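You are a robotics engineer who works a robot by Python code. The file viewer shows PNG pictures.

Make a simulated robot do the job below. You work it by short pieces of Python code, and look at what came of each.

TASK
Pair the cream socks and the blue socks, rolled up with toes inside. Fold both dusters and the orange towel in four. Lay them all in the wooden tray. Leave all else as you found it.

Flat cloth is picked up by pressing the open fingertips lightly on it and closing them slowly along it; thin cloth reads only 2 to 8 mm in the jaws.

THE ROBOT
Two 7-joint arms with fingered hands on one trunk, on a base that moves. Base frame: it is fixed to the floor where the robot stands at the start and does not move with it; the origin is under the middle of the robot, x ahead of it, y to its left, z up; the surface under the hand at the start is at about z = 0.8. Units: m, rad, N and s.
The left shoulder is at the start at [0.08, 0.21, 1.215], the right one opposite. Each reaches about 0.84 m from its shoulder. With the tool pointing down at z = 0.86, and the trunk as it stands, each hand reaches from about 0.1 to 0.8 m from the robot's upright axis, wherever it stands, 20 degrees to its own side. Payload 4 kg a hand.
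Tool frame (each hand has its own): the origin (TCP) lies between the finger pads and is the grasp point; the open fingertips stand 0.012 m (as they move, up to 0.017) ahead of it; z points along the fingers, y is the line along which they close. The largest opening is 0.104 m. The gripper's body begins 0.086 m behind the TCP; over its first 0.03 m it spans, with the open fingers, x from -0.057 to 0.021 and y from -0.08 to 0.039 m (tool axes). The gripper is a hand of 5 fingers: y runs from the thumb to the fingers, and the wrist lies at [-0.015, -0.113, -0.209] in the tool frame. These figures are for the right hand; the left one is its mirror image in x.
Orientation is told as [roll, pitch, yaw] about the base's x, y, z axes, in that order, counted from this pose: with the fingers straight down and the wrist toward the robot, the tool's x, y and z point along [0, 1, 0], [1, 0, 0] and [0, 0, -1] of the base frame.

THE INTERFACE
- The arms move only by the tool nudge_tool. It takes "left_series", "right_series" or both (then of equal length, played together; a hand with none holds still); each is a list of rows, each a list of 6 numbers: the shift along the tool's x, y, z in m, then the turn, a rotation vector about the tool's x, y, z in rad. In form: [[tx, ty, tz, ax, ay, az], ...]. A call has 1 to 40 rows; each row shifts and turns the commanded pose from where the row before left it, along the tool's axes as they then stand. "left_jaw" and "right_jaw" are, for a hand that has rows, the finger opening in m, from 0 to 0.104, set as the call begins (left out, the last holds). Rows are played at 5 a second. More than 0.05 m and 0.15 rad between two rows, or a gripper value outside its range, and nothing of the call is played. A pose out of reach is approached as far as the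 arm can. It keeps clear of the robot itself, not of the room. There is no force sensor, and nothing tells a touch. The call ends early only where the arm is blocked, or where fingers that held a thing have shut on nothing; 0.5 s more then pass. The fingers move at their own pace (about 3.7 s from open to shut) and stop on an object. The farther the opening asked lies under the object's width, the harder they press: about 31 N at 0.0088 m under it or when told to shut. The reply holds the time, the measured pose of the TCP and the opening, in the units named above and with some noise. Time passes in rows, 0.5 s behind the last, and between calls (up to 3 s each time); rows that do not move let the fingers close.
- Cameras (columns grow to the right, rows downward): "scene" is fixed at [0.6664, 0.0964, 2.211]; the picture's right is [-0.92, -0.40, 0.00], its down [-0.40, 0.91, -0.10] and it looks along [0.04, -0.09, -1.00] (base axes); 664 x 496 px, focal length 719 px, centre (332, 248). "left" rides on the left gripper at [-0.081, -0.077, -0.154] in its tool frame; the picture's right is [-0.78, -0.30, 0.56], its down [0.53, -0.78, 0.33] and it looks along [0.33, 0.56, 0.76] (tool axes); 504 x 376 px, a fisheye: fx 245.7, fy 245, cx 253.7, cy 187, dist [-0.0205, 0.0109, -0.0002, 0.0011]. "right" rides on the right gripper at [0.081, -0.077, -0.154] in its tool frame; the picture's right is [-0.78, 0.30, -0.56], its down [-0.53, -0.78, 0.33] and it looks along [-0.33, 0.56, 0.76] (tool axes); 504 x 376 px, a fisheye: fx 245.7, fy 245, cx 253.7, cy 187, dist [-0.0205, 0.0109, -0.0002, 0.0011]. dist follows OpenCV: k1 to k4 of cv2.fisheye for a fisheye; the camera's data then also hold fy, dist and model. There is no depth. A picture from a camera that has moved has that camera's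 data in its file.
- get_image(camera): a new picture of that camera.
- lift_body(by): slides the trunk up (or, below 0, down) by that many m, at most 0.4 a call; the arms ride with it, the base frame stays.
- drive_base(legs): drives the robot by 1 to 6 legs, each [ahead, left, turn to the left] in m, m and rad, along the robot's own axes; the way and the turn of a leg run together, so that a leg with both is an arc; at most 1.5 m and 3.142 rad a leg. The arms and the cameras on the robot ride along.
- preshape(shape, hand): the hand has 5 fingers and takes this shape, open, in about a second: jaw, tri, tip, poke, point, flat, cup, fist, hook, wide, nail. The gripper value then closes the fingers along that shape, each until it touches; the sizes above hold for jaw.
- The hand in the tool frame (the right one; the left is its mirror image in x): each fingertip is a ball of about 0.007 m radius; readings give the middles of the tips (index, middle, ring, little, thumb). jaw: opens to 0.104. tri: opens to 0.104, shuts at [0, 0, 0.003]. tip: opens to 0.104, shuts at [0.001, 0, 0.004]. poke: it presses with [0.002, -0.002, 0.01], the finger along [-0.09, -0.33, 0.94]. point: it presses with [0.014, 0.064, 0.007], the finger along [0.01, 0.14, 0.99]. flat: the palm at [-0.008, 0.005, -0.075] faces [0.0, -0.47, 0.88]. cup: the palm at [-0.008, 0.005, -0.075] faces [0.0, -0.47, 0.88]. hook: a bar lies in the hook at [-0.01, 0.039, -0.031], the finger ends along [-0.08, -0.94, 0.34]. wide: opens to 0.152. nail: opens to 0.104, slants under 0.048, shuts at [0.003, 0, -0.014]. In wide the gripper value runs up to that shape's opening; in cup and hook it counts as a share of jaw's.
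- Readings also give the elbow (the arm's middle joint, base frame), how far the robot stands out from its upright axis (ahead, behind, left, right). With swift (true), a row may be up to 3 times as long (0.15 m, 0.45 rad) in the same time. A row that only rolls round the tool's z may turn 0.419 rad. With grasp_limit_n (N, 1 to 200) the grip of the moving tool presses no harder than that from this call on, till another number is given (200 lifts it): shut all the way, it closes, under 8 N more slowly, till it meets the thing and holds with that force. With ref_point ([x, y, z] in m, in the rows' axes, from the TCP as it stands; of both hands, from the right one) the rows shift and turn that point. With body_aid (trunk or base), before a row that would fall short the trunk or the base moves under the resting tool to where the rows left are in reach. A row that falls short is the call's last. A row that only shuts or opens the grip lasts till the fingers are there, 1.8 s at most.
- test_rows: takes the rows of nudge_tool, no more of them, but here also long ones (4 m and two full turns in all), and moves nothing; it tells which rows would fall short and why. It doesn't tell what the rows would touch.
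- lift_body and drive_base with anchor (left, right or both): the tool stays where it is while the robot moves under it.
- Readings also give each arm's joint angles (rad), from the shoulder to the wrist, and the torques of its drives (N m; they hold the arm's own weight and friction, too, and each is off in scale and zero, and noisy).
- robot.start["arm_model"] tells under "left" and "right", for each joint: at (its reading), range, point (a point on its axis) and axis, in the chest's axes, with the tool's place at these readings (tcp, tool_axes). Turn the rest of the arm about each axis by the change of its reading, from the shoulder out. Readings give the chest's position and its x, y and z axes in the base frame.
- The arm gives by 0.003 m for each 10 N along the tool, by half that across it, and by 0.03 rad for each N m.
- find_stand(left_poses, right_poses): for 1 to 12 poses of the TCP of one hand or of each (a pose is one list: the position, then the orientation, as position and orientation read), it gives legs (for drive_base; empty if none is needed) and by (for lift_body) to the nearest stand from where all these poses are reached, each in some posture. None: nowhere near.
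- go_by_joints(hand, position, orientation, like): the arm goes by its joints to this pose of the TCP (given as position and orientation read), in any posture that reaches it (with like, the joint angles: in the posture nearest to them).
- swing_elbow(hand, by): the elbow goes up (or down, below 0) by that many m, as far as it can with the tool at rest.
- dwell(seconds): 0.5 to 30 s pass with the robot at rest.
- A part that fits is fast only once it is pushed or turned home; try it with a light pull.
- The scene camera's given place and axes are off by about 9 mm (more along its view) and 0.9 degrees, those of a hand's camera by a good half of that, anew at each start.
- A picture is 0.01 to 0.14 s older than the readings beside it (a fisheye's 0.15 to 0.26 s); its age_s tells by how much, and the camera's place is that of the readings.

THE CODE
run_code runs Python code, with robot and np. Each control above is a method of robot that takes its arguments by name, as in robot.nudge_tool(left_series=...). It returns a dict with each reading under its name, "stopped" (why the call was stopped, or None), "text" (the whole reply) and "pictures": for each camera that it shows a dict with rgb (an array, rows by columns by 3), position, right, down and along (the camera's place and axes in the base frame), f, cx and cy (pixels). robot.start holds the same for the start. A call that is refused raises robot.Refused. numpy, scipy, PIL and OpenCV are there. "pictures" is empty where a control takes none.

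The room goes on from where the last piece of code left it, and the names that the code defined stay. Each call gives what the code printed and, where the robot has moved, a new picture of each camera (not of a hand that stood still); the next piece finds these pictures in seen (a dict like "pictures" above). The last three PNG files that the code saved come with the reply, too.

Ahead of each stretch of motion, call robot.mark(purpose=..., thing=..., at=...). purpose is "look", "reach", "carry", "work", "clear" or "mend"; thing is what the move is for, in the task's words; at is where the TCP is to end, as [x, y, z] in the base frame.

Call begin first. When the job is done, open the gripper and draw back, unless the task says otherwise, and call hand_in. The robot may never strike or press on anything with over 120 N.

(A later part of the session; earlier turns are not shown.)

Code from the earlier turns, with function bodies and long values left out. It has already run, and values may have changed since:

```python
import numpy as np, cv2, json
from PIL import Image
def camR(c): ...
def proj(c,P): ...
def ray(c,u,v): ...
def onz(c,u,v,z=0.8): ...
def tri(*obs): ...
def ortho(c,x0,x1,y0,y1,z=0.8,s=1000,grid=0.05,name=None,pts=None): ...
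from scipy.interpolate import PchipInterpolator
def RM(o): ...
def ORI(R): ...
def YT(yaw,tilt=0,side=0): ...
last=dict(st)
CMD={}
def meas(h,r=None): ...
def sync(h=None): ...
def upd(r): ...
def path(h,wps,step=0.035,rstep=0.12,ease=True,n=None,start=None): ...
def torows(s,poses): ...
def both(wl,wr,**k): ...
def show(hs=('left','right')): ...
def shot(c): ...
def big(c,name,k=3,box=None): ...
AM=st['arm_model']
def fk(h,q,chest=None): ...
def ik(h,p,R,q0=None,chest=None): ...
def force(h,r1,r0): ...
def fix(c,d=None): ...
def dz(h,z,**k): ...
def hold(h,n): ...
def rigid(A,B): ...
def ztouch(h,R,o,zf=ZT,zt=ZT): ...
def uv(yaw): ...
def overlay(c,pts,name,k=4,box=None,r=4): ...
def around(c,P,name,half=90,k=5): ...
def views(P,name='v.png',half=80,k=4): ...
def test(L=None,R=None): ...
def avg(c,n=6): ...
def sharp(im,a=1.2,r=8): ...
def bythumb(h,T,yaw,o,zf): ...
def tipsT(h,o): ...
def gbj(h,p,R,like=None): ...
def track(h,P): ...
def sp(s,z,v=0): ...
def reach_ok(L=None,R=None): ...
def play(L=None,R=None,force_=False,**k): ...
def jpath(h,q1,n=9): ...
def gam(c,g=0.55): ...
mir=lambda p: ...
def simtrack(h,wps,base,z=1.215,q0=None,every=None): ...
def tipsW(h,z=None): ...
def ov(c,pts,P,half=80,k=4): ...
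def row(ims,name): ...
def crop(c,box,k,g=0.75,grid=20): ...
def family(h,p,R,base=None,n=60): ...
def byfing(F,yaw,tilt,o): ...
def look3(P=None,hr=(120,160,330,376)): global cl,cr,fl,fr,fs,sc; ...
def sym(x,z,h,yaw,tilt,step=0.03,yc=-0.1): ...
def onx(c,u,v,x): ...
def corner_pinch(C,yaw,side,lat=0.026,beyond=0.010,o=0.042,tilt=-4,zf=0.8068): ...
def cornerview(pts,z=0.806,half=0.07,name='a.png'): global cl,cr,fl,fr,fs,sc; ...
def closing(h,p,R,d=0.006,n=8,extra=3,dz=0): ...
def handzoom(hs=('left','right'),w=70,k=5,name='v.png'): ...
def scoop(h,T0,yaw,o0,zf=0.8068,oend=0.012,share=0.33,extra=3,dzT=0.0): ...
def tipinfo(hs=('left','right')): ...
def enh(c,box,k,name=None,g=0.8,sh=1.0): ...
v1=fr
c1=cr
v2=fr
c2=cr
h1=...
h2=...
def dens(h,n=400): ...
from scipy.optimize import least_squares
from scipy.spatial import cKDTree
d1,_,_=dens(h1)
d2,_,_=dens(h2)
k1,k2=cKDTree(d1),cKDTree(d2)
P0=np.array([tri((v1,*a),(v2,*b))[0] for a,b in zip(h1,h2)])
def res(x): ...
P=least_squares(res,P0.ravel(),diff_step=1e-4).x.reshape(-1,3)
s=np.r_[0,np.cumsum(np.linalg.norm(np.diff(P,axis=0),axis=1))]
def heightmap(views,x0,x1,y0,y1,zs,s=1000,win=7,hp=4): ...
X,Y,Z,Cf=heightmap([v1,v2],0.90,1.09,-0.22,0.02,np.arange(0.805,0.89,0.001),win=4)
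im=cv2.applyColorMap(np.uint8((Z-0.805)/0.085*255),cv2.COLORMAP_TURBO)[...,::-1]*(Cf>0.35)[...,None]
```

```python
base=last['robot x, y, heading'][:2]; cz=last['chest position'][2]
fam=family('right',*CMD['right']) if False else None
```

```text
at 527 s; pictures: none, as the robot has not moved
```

```python
def simpath(h,wps,base=None,z=None,q0=None,show_=True):
    "dense check: shelf clearance of the forearm/wrist, limits"
    base=last['robot x, y, heading'][:2] if base is None else base; z=last['chest position'][2] if z is None else z
    ch=[base[0]+0.004,base[1],z]; q=np.array(last[h+'_joint angles'] if q0 is None else q0); rg=np.array(AM[h]['range'])
    p,R,_,_=fk(h,q,ch); worst=9;lim=9;emax=0
    for w in wps:
        for pp,RR in path(h,[w],start=(p,R),ease=False):
            q,e=ik(h,pp,RR,q,chest=ch); pts=fk(h,q,ch)[2]; emax=max(emax,e)
            seg=np.r_[np.linspace(pts[3],pts[5],12),np.linspace(pts[5],pp,8)[:5]]
            d=np.hypot(np.maximum(0.82-seg[:,0],0),np.maximum(1.135-seg[:,2],0)); d=np.hypot(d,np.maximum(seg[:,1]-0.125,0))
            worst=min(worst,d.min()); lim=min(lim,np.minimum(q-rg[:,0],rg[:,1]-q).min())
        p,R=np.array(w[0]),w[1]
        if show_: print(h[0],np.round(w[0],3),q.round(2),round(e,4),'elbow',pts[3].round(2),'wrist',pts[5].round(2))
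    print(h,'shelf clearance',round(worst,3),'joint margin',round(lim,2),'err',round(emax,4))
    return q,worst,lim,emax
wr=[([0.975,-0.18,0.91],YT(5,16)),([0.964,-0.116,0.88],YT(-8,14)),([0.964,-0.116,0.854],YT(-8,14)),([0.975,-0.12,0.86],YT(-8,14)),([0.995,-0.17,0.885],YT(12,12)),([1.03,-0.19,0.87],YT(30,10)),([1.04,-0.19,0.848],YT(32,8))]
simpath('right',wr)
fam=family('right',*CMD['right'],base=[base[0],base[1],cz],n=30)
for q,e in sorted(fam,key=lambda a:a[1][2]): print(q.round(2),e.round(2))
```

```text
r [ 0.975 -0.18   0.91 ] [ 0.52  1.34 -1.81  1.18  0.56 -0.65  1.18] 0.0 elbow [ 0.61 -0.41  1.17] wrist [ 0.81 -0.21  1.08]
r [ 0.964 -0.116  0.88 ] [ 0.26  1.26 -1.76  1.07  0.43 -0.95  1.47] 0.0 elbow [ 0.63 -0.34  1.14] wrist [ 0.8  -0.11  1.06]
r [ 0.964 -0.116  0.854] [ 0.23  1.21 -1.77  1.01  0.39 -0.91  1.5 ] 0.0 elbow [ 0.63 -0.33  1.13] wrist [ 0.8  -0.11  1.03]
r [ 0.975 -0.12   0.86 ] [ 0.23  1.23 -1.76  0.97  0.42 -0.88  1.46] 0.0 elbow [ 0.63 -0.33  1.13] wrist [ 0.81 -0.11  1.04]
r [ 0.995 -0.17   0.885] [ 0.42  1.35 -1.85  0.96  0.92 -0.48  0.82] 0.0 elbow [ 0.62 -0.39  1.17] wrist [ 0.85 -0.22  1.07]
r [ 1.03 -0.19  0.87] [ 0.28  1.21 -1.39  0.45  1.72 -0.59 -0.64] 0.0 elbow [ 0.62 -0.35  1.12] wrist [ 0.91 -0.28  1.06]
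r [ 1.04  -0.19   0.848] [ 0.09  1.23 -1.24  0.08  1.87 -0.67 -0.97] 0.001 elbow [ 0.64 -0.29  1.12] wrist [ 0.93 -0.28  1.04]
right shelf clearance 0.051 joint margin 0.05 err 0.001
[ 0.18  0.72  0.04  1.04  0.66 -0.97 -0.81] [ 0.54 -0.28  0.99]
[ 0.15  0.73  0.1   1.04  0.63 -0.99 -0.83] [ 0.54 -0.27  0.99]
[ 0.29  0.73 -0.15  1.04  0.74 -0.93 -0.75] [ 0.54 -0.3   0.99]
[ 0.3   0.73 -0.18  1.04  0.75 -0.92 -0.74] [ 0.54 -0.31  0.99]
[ 0.1   0.73  0.2   1.04  0.59 -1.   -0.86] [ 0.55 -0.26  0.99]
[ 0.05  0.74  0.3   1.04  0.55 -1.02 -0.9 ] [ 0.55 -0.25  1.  ]
[-0.03  0.76  0.46  1.04 -2.67  1.05  2.18] [ 0.55 -0.23  1.  ]
[ 0.47  0.77 -0.52  1.04  0.9  -0.83 -0.63] [ 0.53 -0.35  1.  ]
[ 0.51  0.79 -0.61  1.04  0.94 -0.8  -0.6 ] [ 0.53 -0.36  1.01]
[ 0.52  0.8  -0.63  1.04  0.94 -0.8  -0.59] [ 0.53 -0.36  1.01]
[-0.15  0.82  0.73  1.04  0.34 -1.09 -1.07] [ 0.57 -0.2   1.02]
[-0.16  0.83  0.75  1.04  0.33 -1.1  -1.08] [ 0.57 -0.2   1.02]
[-0.17  0.83  0.76  1.04 -2.81  1.1   2.06] [ 0.57 -0.2   1.02]
[-0.17  0.83  0.78  1.04  0.32 -1.1  -1.09] [ 0.57 -0.2   1.02]
[-0.2   0.86  0.85  1.04  0.28 -1.11 -1.12] [ 0.57 -0.19  1.02]
[-0.25  0.91  1.    1.04  0.19 -1.13 -1.2 ] [ 0.58 -0.18  1.04]
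[-0.27  0.93  1.05  1.04  0.17 -1.13 -1.22] [ 0.58 -0.17  1.04]
[-0.34  1.11  1.43  1.04 -0.08 -1.14 -1.43] [ 0.61 -0.14  1.1 ]
[ 0.76  1.26 -1.68  1.04  1.64 -0.31 -0.33] [ 0.56 -0.46  1.14]
[-0.34  1.31  1.76  1.04  2.81  1.1   1.5 ] [ 0.63 -0.13  1.16]
[-0.34  1.31  1.76  1.04  2.81  1.1   1.5 ] [ 0.63 -0.13  1.16]
[-0.34  1.31  1.76  1.04  2.81  1.1   1.5 ] [ 0.63 -0.13  1.16]
[ 0.67  1.5  -2.12  1.04 -0.2   0.1   1.95] [ 0.58 -0.45  1.22]
[ 0.66  1.52 -2.16  1.04  0.12  0.1   1.68] [ 0.59 -0.45  1.23]
[-0.11  1.67  2.52  1.04  2.28  0.86  1.07] [ 0.65 -0.21  1.28]
[-0.11  1.67  2.52  1.04  2.28  0.86  1.07] [ 0.65 -0.21  1.28]
at 527 s; pictures: none, as the robot has not moved
```

```python
robot.mark(purpose='mend',thing='orange towel',at=[0.964,-0.116,0.854])
play(None,path('right',[([0.972,-0.18,0.908],YT(5,16),0.025),([0.963,-0.118,0.89],YT(-8,14),0.025)]),rj=0.036)
r=upd(robot.swing_elbow(hand='right',by=-0.09)); print(r['stopped'],last['right_elbow'],last['right_joint angles'],last['right_position'])
cr=avg('right',12); fr=fix(cr); v3=fr; c3=cr
u,v=proj(fr,np.array([0.97,-0.11,0.85]))
enh(cr,(int(u)-130,int(v)-110,int(u)+100,min(376,int(v)+110)),5,'r.png')
```

```text
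t 529.9 rows 8 wall 3
r p [ 0.9629 -0.1181  0.8906] err mm [-0.1 -0.1  0.6] rot err [-0.3  0.1  0.1] open 0.0353 elbow [0.614, -0.345, 1.103] 
   q [0.297, 1.133, -1.52, 1.115, 0.293, -1.025, 1.29] tau [-0.16, 15.29, 4.33, 2.71, -0.83, 0.39, -0.07]
None [0.567, -0.295, 1.017] [0.157, 0.824, -0.895, 1.114, -0.052, -1.063, 0.906] [0.9633, -0.1187, 0.89]
at 531 s; pictures: scene, right, r.png
```

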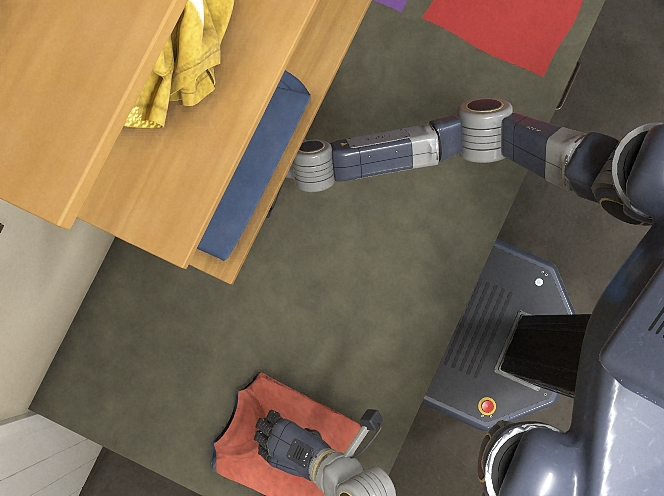

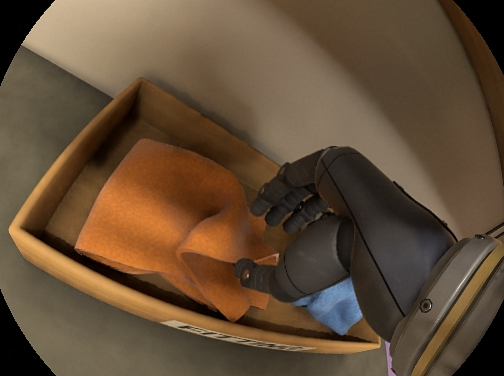

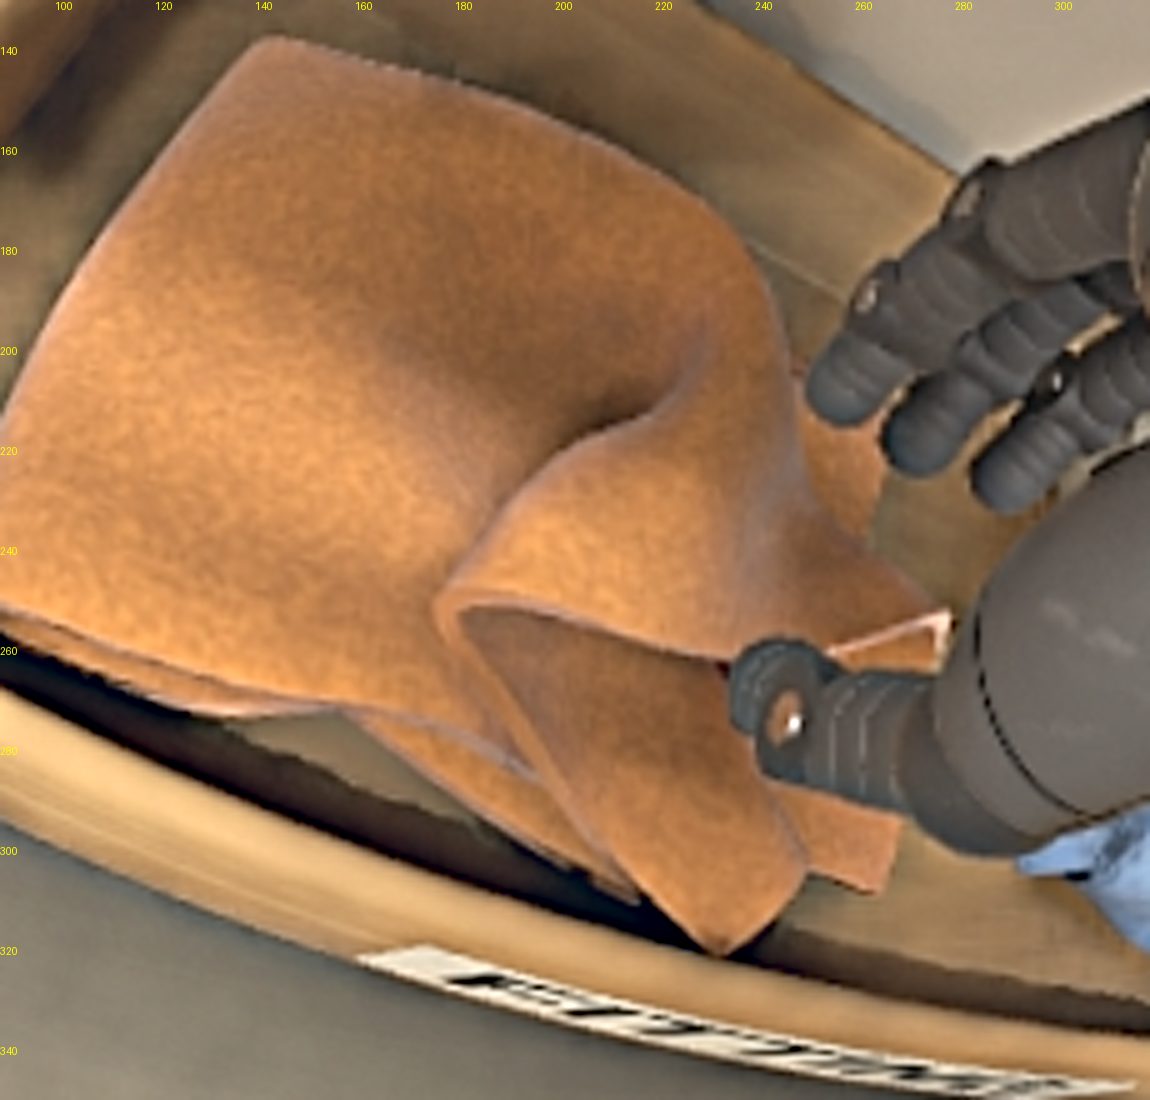

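```python
sync('right')
Rm=YT(-8,14); Tm=np.array([0.941,-0.115,0.8445]); pm=Tm-Rm@tipsT('right',0.036)[2]; print(pm)
play(None,path('right',[(pm,Rm,0.012)]),quiet=True); print(tipsW('right').round(4),last['right_joint torques'],last['right_elbow'])
cr=avg('right',8); fr=fix(cr); enh(cr,(130,150,330,350),5,'r.png')
```

```text
[ 0.96430262 -0.11827497  0.85345893]
[[ 0.9902 -0.1157  0.8569]
 [ 0.9875 -0.133   0.856 ]
 [ 0.9855 -0.1498  0.8609]
 [ 0.9825 -0.1646  0.8721]
 [ 0.9395 -0.1148  0.8449]] [0.04, 13.78, 2.02, 5.99, -0.87, 0.66, -0.03] [0.559, -0.291, 1.009]
at 533 s; pictures: scene, right, r.png
```

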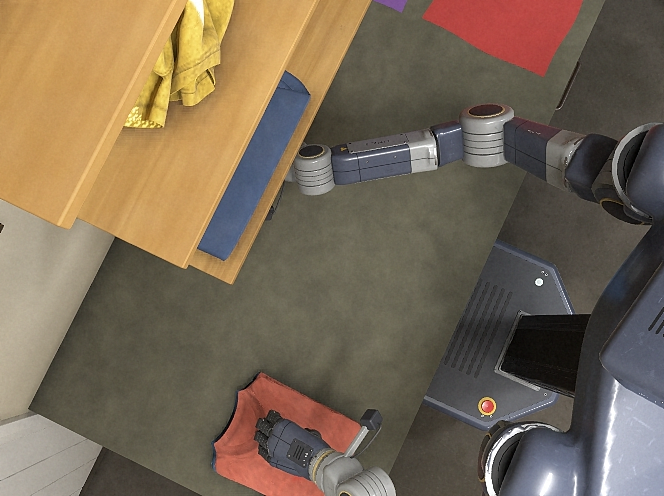

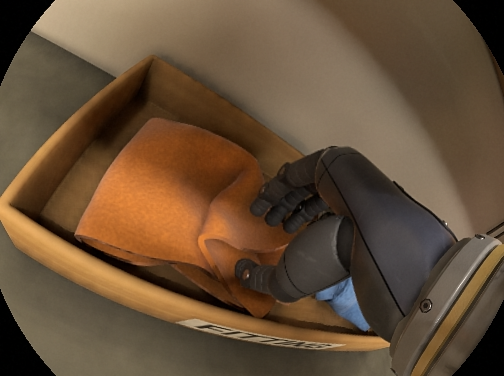

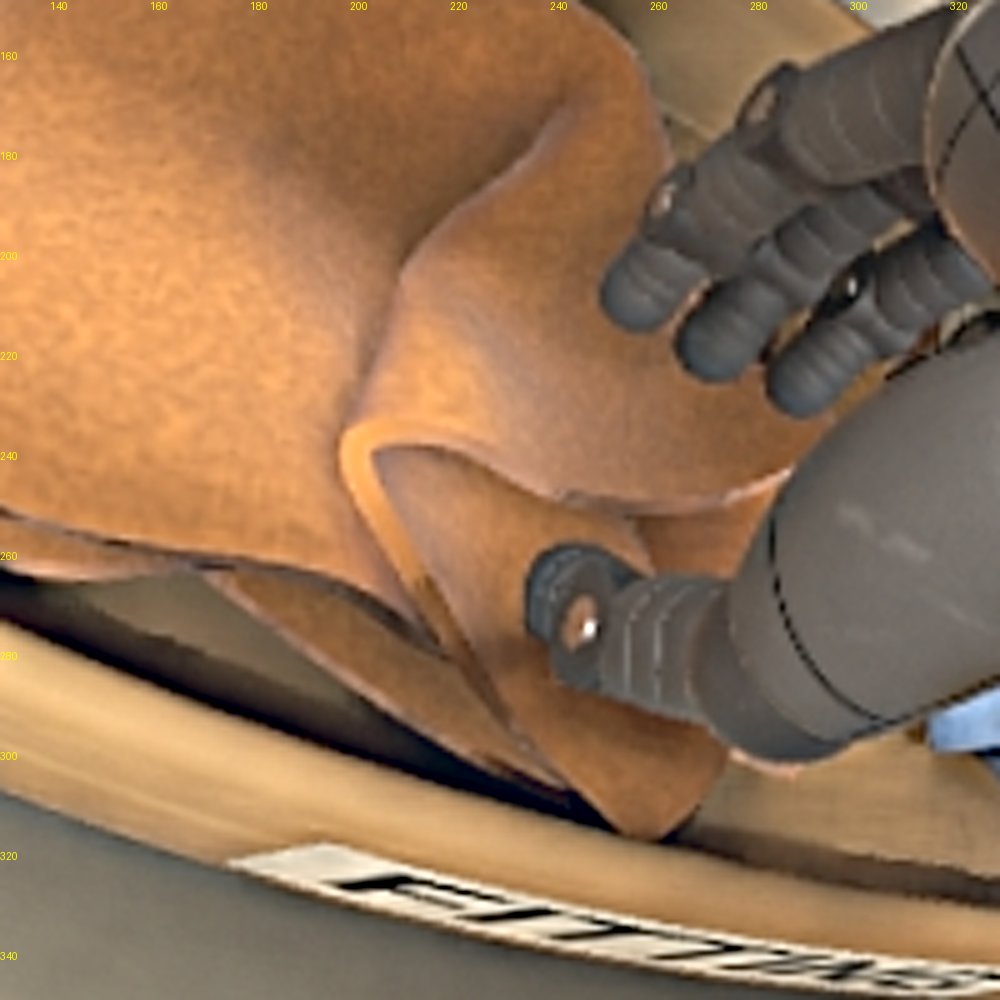

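```python
def poseT(h,T,R,o): return (np.array(T)-R@tipsT(h,o)[2],R)
R2=YT(-6,23)
play(None,path('right',[poseT('right',[0.945,-0.114,0.8432],R2,0.036)],step=0.005,rstep=0.08)+[poseT('right',[0.951,-0.114,0.8430],R2,0.036)],quiet=True)
rows=[poseT('right',[0.951+0.0037*i,-0.114-0.0004*i,0.843+0.0003*i],R2,max(0.036-0.0056*i,0.002)) for i in range(1,7)]
play(None,rows+[rows[-1]]*3,rj=0.0,grasp_limit_n=10); tipinfo(['right'])
cr=avg('right',8); fr=fix(cr); enh(cr,(130,150,330,350),5,'r.png')
```

```text
t 536.5 rows 9 wall 8
r p [ 0.9791 -0.1169  0.8508] err mm [-0.4  0.2  0. ] rot err [ 0.1  0.  -0.3] open 0.0 elbow [0.548, -0.291, 0.999] 
   q [0.147, 0.733, -0.925, 1.009, -0.318, -0.815, 1.1] tau [-0.53, 13.36, 2.09, 6.34, -0.77, 0.54, -0.02]
right open 0.0 tips [[0.0071, 0.0026, 0.0045], [-0.0099, 0.0021, 0.0029], [-0.0279, -0.0009, 0.0014], [0.0, -0.0106, 0.0025]] idx-thumb 0.0151 mid-thumb 0.0161 z [0.8477 0.8489 0.8491 0.8641 0.8444]
at 537 s; pictures: scene, right, r.png
```

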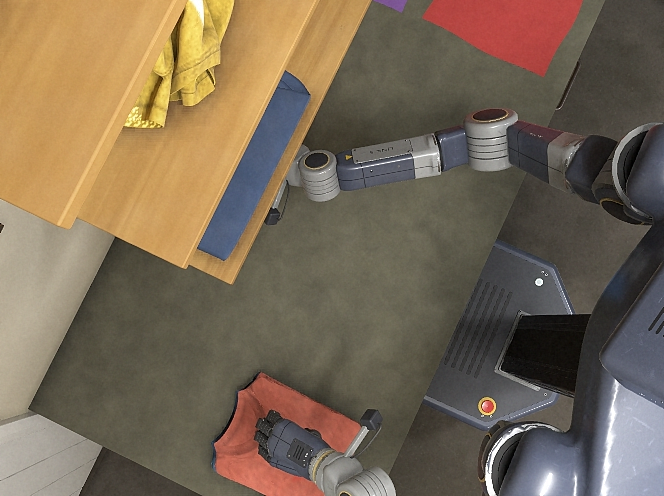

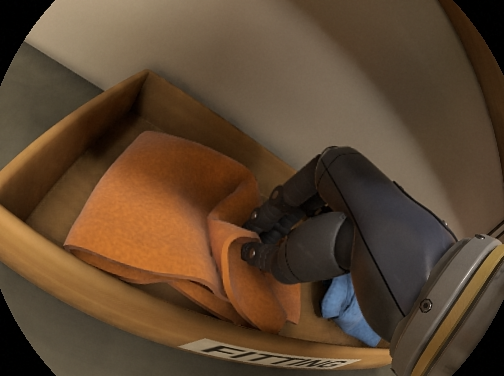

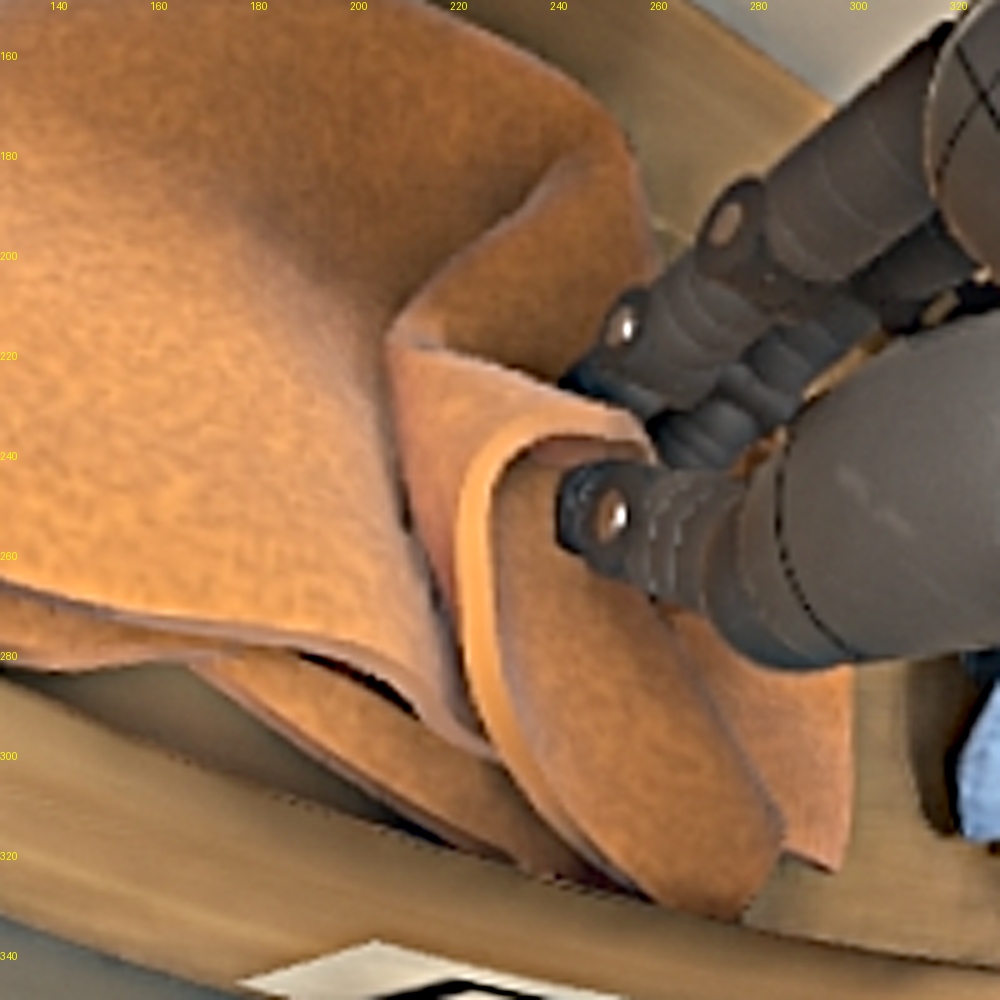

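```python
wr=[([0.985,-0.135,0.872],YT(-2,21),0.012),([1.0,-0.172,0.886],YT(10,19),0.014),([1.03,-0.188,0.878],YT(20,18),0.014)]
q,w,l,e=simpath('right',wr); assert w>0.055 and e<0.002
play(None,path('right',wr)); tipinfo(['right'])
cr=avg('right',8); fr=fix(cr); enh(cr,(40,100,330,376),4,'r.png')
```

```text
r [ 0.985 -0.135  0.872] [ 0.23  0.78 -0.94  1.05 -0.12 -0.79  0.89] 0.0 elbow [ 0.55 -0.31  1.01] wrist [ 0.8  -0.14  1.03]
r [ 1.    -0.172  0.886] [ 0.4   0.88 -1.03  1.02  0.38 -0.64  0.42] 0.0 elbow [ 0.56 -0.35  1.03] wrist [ 0.83 -0.22  1.05]
r [ 1.03  -0.188  0.878] [ 0.36  1.   -1.03  0.73  0.97 -0.51 -0.18] 0.0 elbow [ 0.59 -0.35  1.06] wrist [ 0.87 -0.26  1.04]
right shelf clearance 0.088 joint margin 0.7 err 0.0
t 539.1 rows 10 wall 11
r p [ 1.0298 -0.1888  0.878 ] err mm [-0.2 -0.8  0. ] rot err [ 0.1 -0.1 -0.1] open 0.0 elbow [0.586, -0.357, 1.064] 
   q [0.386, 1.018, -1.091, 0.752, 0.995, -0.497, -0.161] tau [-0.36, 16.58, 3.28, 4.57, 0.2, 1.22, -0.1]
right open 0.0 tips [[0.0078, 0.003, 0.0044], [-0.0094, 0.0021, 0.0041], [-0.0279, -0.0009, 0.0014], [-0.0005, -0.0105, 0.0041]] idx-thumb 0.0159 mid-thumb 0.0154 z [0.8748 0.8747 0.8763 0.8915 0.8708]
at 539 s; pictures: scene, right, r.png
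```

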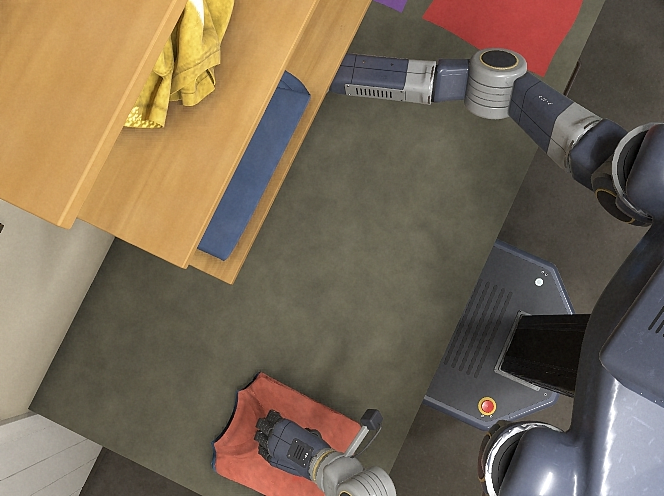

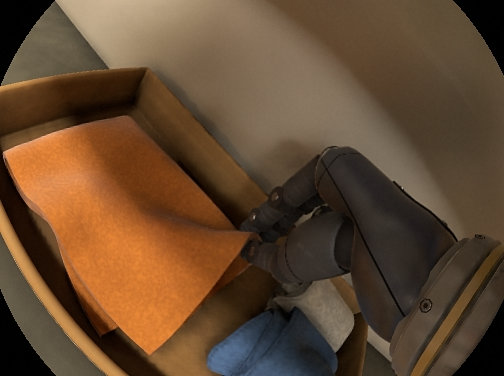

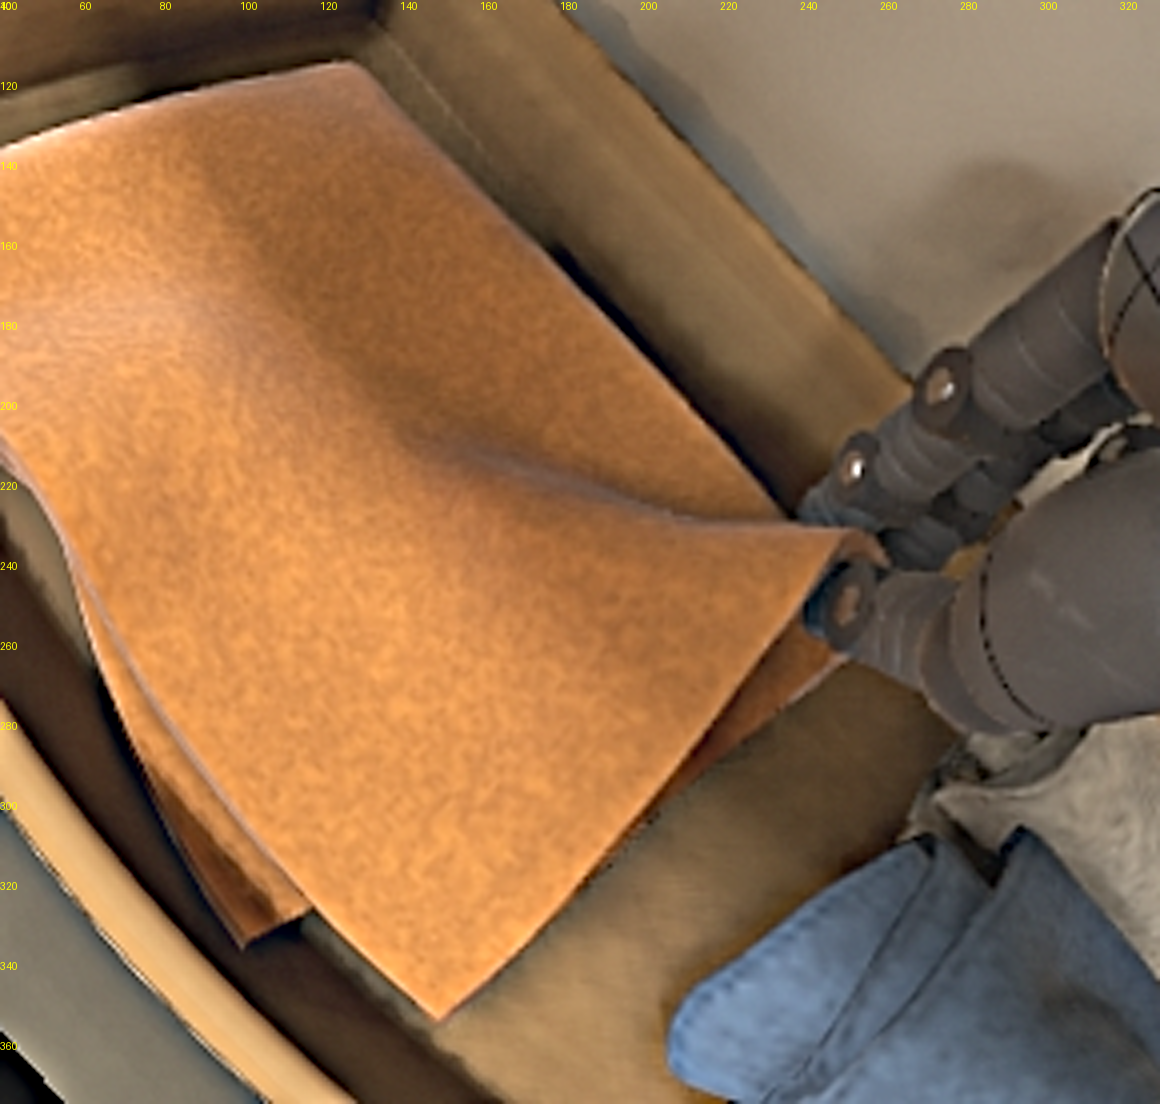

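```python
for n,uv_,z in [('L4 near-right',(148,353),0.828),('bottom near-right',(99,335),0.814),('far-left',(126,114),0.83),('near-left',(4,152),0.824)]:
    print(n,onz(fr,*uv_,z).round(3))
ortho(fr,0.88,1.12,-0.28,0.06,z=0.828,s=3000,grid=0.02,name='a.png')
```

```text
L4 near-right [ 0.921 -0.19   0.828]
bottom near-right [ 0.908 -0.158  0.814]
far-left [ 1.066 -0.008  0.83 ]
near-left [0.926 0.004 0.824]
at 539 s; pictures: a.png
```

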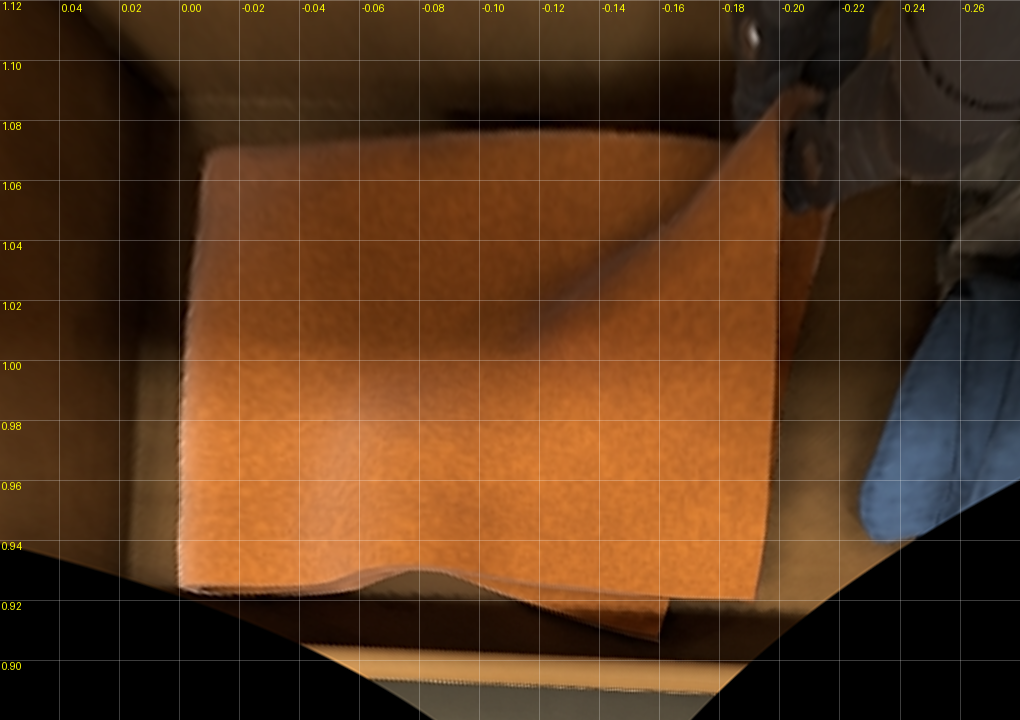

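```python
wr=[([1.046,-0.189,0.852],YT(20,17),0.010)]
w2=[([1.046,-0.193,0.853],YT(20,17),0.0015),([1.044,-0.213,0.868],YT(18,17),0.009),([1.02,-0.205,0.90],YT(12,18),0.018),([0.985,-0.15,0.905],YT(2,18),0.025)]
q,w,l,e=simpath('right',wr+w2); assert w>0.055 and e<0.002
play(None,path('right',wr),quiet=True)
play(None,path('right',w2),rj=0.03)
cr=avg('right',8); fr=fix(cr); v4=fr; enh(cr,(10,100,300,376),4,'r.png'); ortho(fr,0.88,1.12,-0.28,0.06,z=0.828,s=3000,grid=0.02,name='a.png')
```

```text
r [ 1.046 -0.189  0.852] [ 0.25  1.05 -1.02  0.5   1.19 -0.43 -0.4 ] 0.0 elbow [ 0.6  -0.33  1.07] wrist [ 0.89 -0.26  1.02]
r [ 1.046 -0.193  0.853] [ 0.26  1.05 -1.02  0.5   1.2  -0.44 -0.41] 0.0 elbow [ 0.6  -0.33  1.07] wrist [ 0.89 -0.27  1.02]
r [ 1.044 -0.213  0.868] [ 0.33  1.05 -1.05  0.59  1.11 -0.47 -0.29] 0.0 elbow [ 0.6  -0.35  1.07] wrist [ 0.89 -0.28  1.03]
r [ 1.02  -0.205  0.9  ] [ 0.43  0.98 -1.05  0.91  0.63 -0.61  0.21] 0.0 elbow [ 0.57 -0.37  1.05] wrist [ 0.85 -0.26  1.06]
r [ 0.985 -0.15   0.905] [ 0.32  0.86 -1.    1.12  0.14 -0.85  0.7 ] 0.0 elbow [ 0.57 -0.34  1.03] wrist [ 0.81 -0.17  1.07]
right shelf clearance 0.066 joint margin 0.46 err 0.0
t 545.7 rows 13 wall 12
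r p [ 0.9845 -0.1498  0.9049] err mm [-0.5  0.2 -0.1] rot err [ 0.4  0.  -0.1] open 0.0306 elbow [0.567, -0.345, 1.035] 
   q [0.368, 0.894, -1.084, 1.14, 0.171, -0.841, 0.752] tau [-0.27, 14.86, 3.81, 4.97, -0.65, 0.87, -0.03]
at 546 s; pictures: scene, right, r.png, a.png
```

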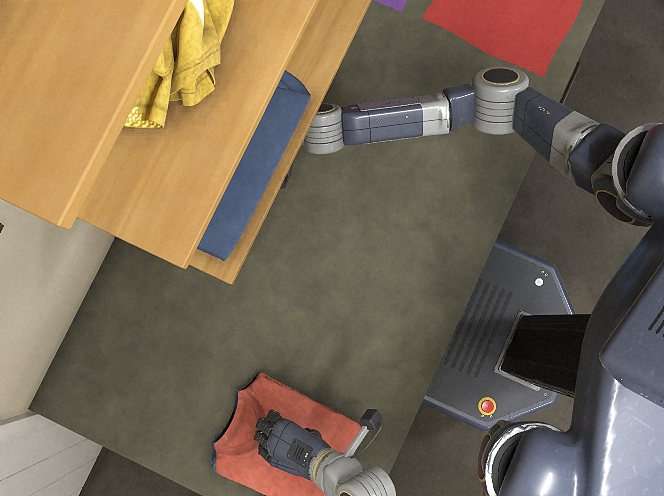

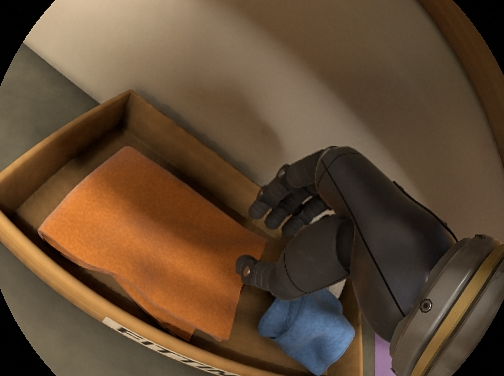

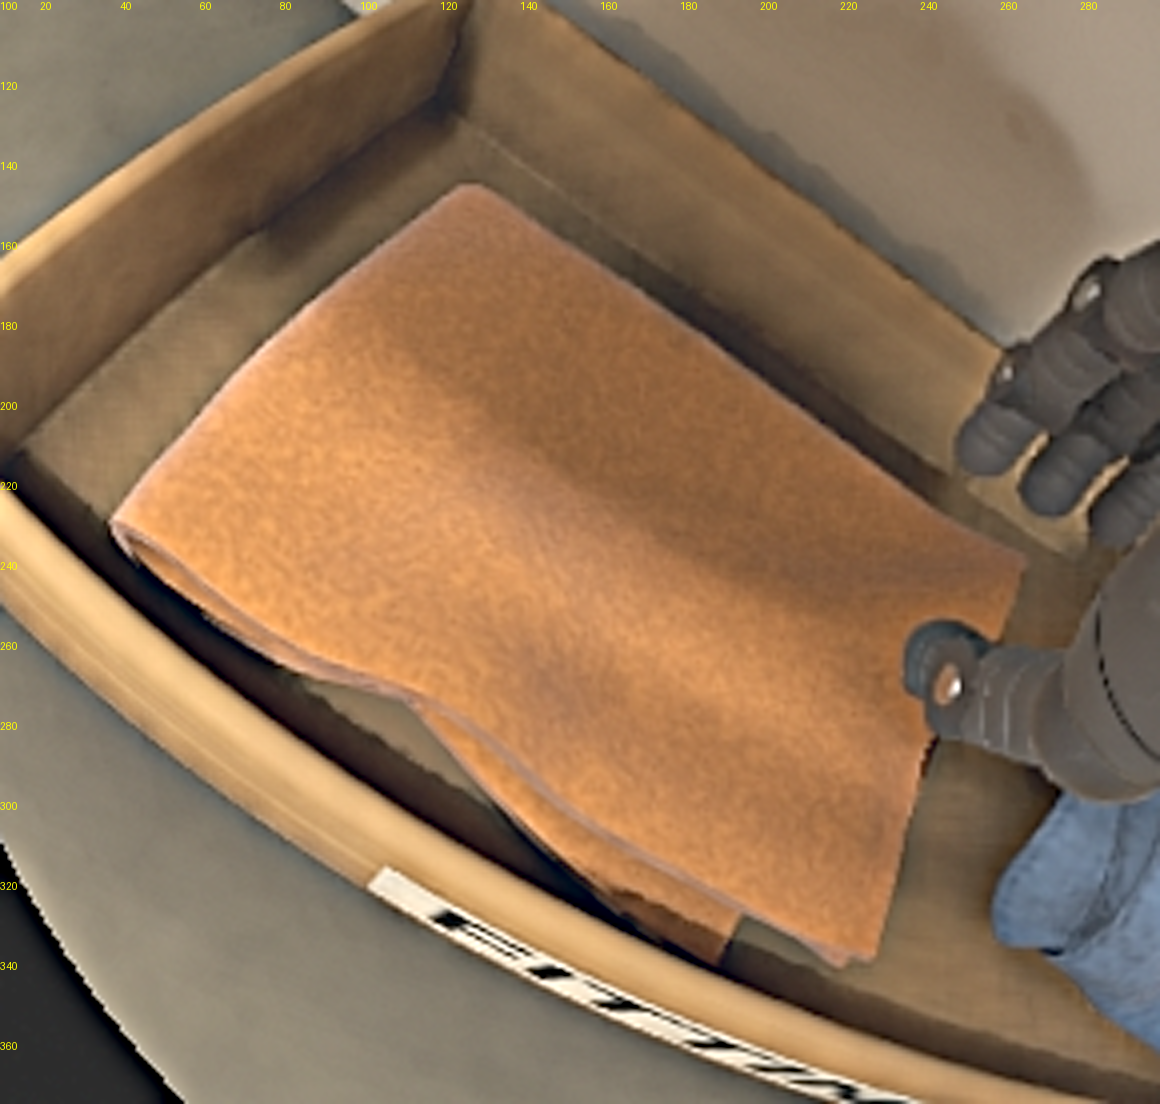

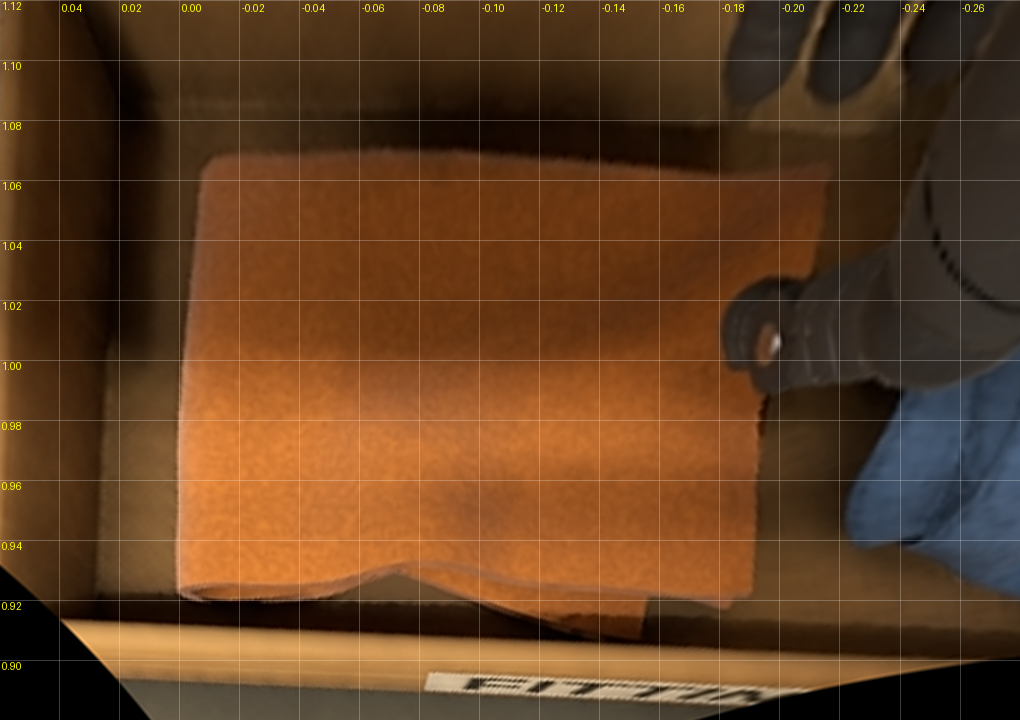

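```python
print(tri((v4,110,272),(v3,155,271),(v1,93,276),(v2,61,165)))
robot.mark(purpose='mend',thing='orange towel',at=[0.962,-0.07,0.839])
wr=[([0.966,-0.08,0.885],YT(-2,10),0.025),([0.962,-0.070,0.862],YT(-2,5),0.012),([0.962,-0.070,0.8395],YT(-2,3),0.005)]
q,w,l,e=simpath('right',wr); assert w>0.055 and e<0.002
play(None,path('right',wr)); print(tipsW('right').round(4))
cr=avg('right',8); fr=fix(cr); ortho(fr,0.88,1.12,-0.28,0.06,z=0.826,s=3000,grid=0.02,name='a.png')
```

```text
(array([ 0.9346153 , -0.06836123,  0.81656921]), [array([-1.4, -0.5]), array([0.1, 0.8]), array([ 2.2, -1.4]), array([-1. ,  0.4])])
r [ 0.966 -0.08   0.885] [ 0.11  0.96 -1.05  0.99  0.18 -1.02  0.91] 0.0 elbow [ 0.6  -0.29  1.05] wrist [ 0.82 -0.09  1.07]
r [ 0.962 -0.07   0.862] [ 0.05  0.98 -1.03  0.87  0.26 -1.01  0.87] 0.0 elbow [ 0.6  -0.28  1.06] wrist [ 0.83 -0.08  1.06]
r [ 0.962 -0.07   0.84 ] [ 0.01  0.98 -1.02  0.78  0.29 -0.96  0.85] 0.0 elbow [ 0.6  -0.27  1.05] wrist [ 0.84 -0.08  1.04]
right shelf clearance 0.063 joint margin 0.75 err 0.0
t 548.4 rows 12 wall 6
r p [ 0.962  -0.0699  0.8402] err mm [0.  0.1 0.7] rot err [ 0.1  0.  -0.2] open 0.0306 elbow [0.602, -0.271, 1.052] 
   q [0.03, 0.972, -1.016, 0.81, 0.276, -0.977, 0.85] tau [-0.11, 14.59, 2.24, 4.75, -0.63, 0.58, -0.02]
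[[ 0.9845 -0.0647  0.8379]
 [ 0.9835 -0.0815  0.8376]
 [ 0.983  -0.0978  0.8413]
 [ 0.9843 -0.1134  0.854 ]
 [ 0.9395 -0.0697  0.8361]]
at 548 s; pictures: scene, right, a.png
```

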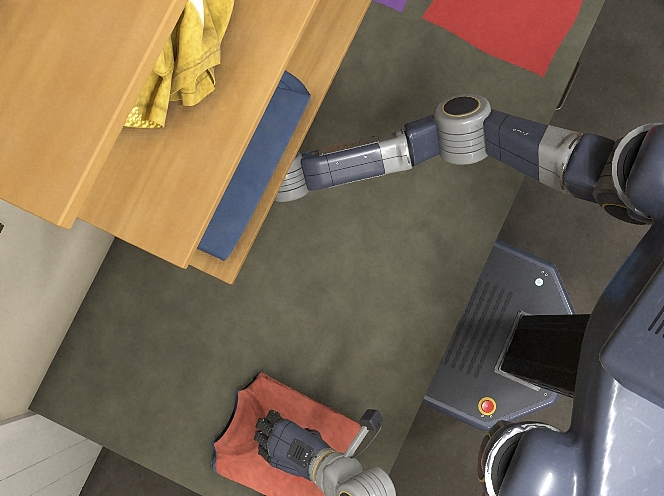

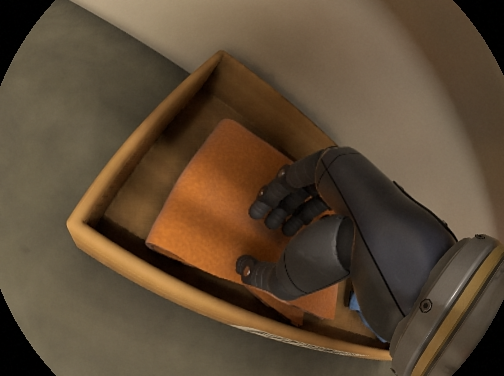

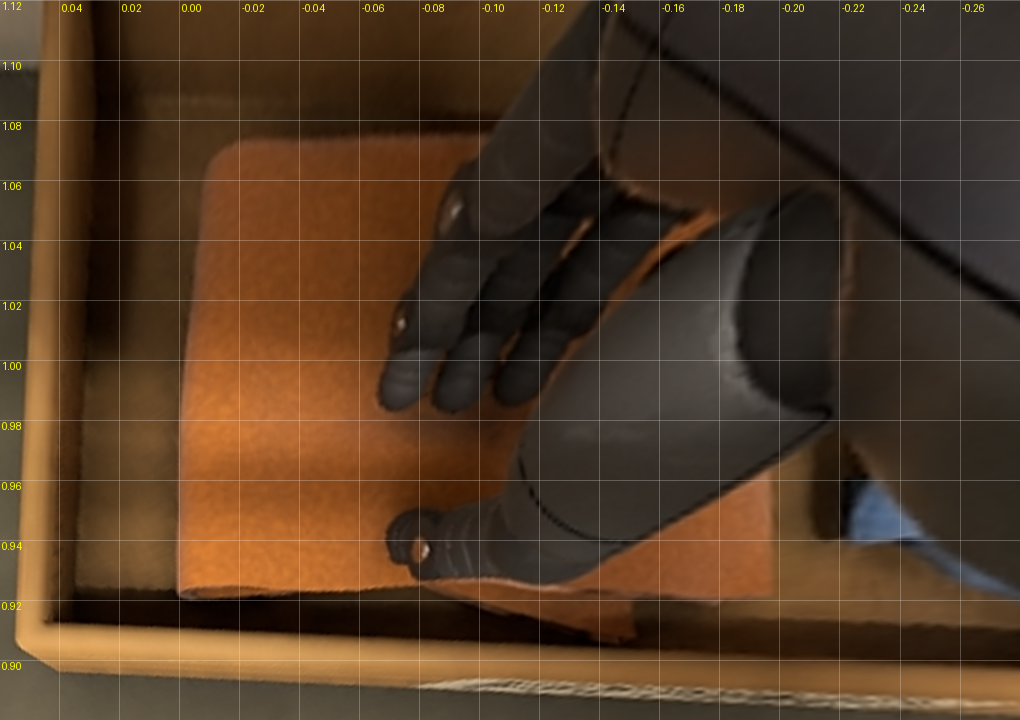

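```python
Rf=YT(-2,-4); of=0.06
def poseM(M,R,o,h='right'): return (np.array(M)-R@tipsT(h,o)[1],R)   # by the middle finger's tip
hov=poseM([0.911,-0.149,0.852],Rf,of)
robot.mark(purpose='mend',thing='orange towel',at=list(map(float,poseM([0.92,-0.185,0.822],Rf,of)[0])))
wr=[([0.960,-0.075,0.868],YT(-2,8),0.018),([0.935,-0.10,0.896],YT(-2,12),0.02),([0.882,-0.136,0.893],YT(-2,4),0.02),(hov[0],Rf,0.014)]
q,w,l,e=simpath('right',wr); assert w>0.055 and e<0.002
play(None,path('right',wr),rj=of); print(tipsW('right').round(4))
cr=avg('right',10); fr=fix(cr); v5=fr; enh(cr,(150,120,340,290),6,'r.png')
row([ortho(fr,0.86,1.0,-0.22,-0.04,z=z,s=4000,grid=0.02,pts=tipsW('right',z=z)) for z in(0.816,0.863)],'a.png')
```

```text
r [ 0.96  -0.075  0.868] [ 0.09  0.95 -1.04  0.95  0.19 -1.01  0.9 ] 0.0 elbow [ 0.6  -0.29  1.05] wrist [ 0.82 -0.09  1.06]
r [ 0.935 -0.1    0.896] [ 0.24  0.86 -1.08  1.22  0.1  -1.1   0.9 ] 0.0 elbow [ 0.57 -0.32  1.03] wrist [ 0.78 -0.11  1.08]
r [ 0.882 -0.136  0.893] [ 0.4   0.79 -1.09  1.42  0.22 -1.27  0.78] 0.0 elbow [ 0.54 -0.35  1.01] wrist [ 0.75 -0.15  1.09]
r [ 0.875 -0.137  0.859] [ 0.36  0.81 -1.07  1.29  0.32 -1.28  0.73] 0.0 elbow [ 0.55 -0.34  1.02] wrist [ 0.78 -0.15  1.08]
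right shelf clearance 0.069 joint margin 0.73 err 0.0
t 551.2 rows 12 wall 6
r p [ 0.8742 -0.1365  0.8592] err mm [-0.6  0.2  0.6] rot err [ 0.2  0.  -0.3] open 0.0598 elbow [0.549, -0.341, 1.016] 
   q [0.377, 0.806, -1.079, 1.314, 0.326, -1.281, 0.731] tau [-0.45, 12.39, 3.2, 5.12, -0.59, 0.63, -0.02]
[[ 0.9109 -0.1316  0.8519]
 [ 0.9103 -0.1488  0.8523]
 [ 0.9103 -0.1651  0.8564]
 [ 0.9115 -0.18    0.8682]
 [ 0.8353 -0.1347  0.8591]]
at 551 s; pictures: scene, right, r.png, a.png
```

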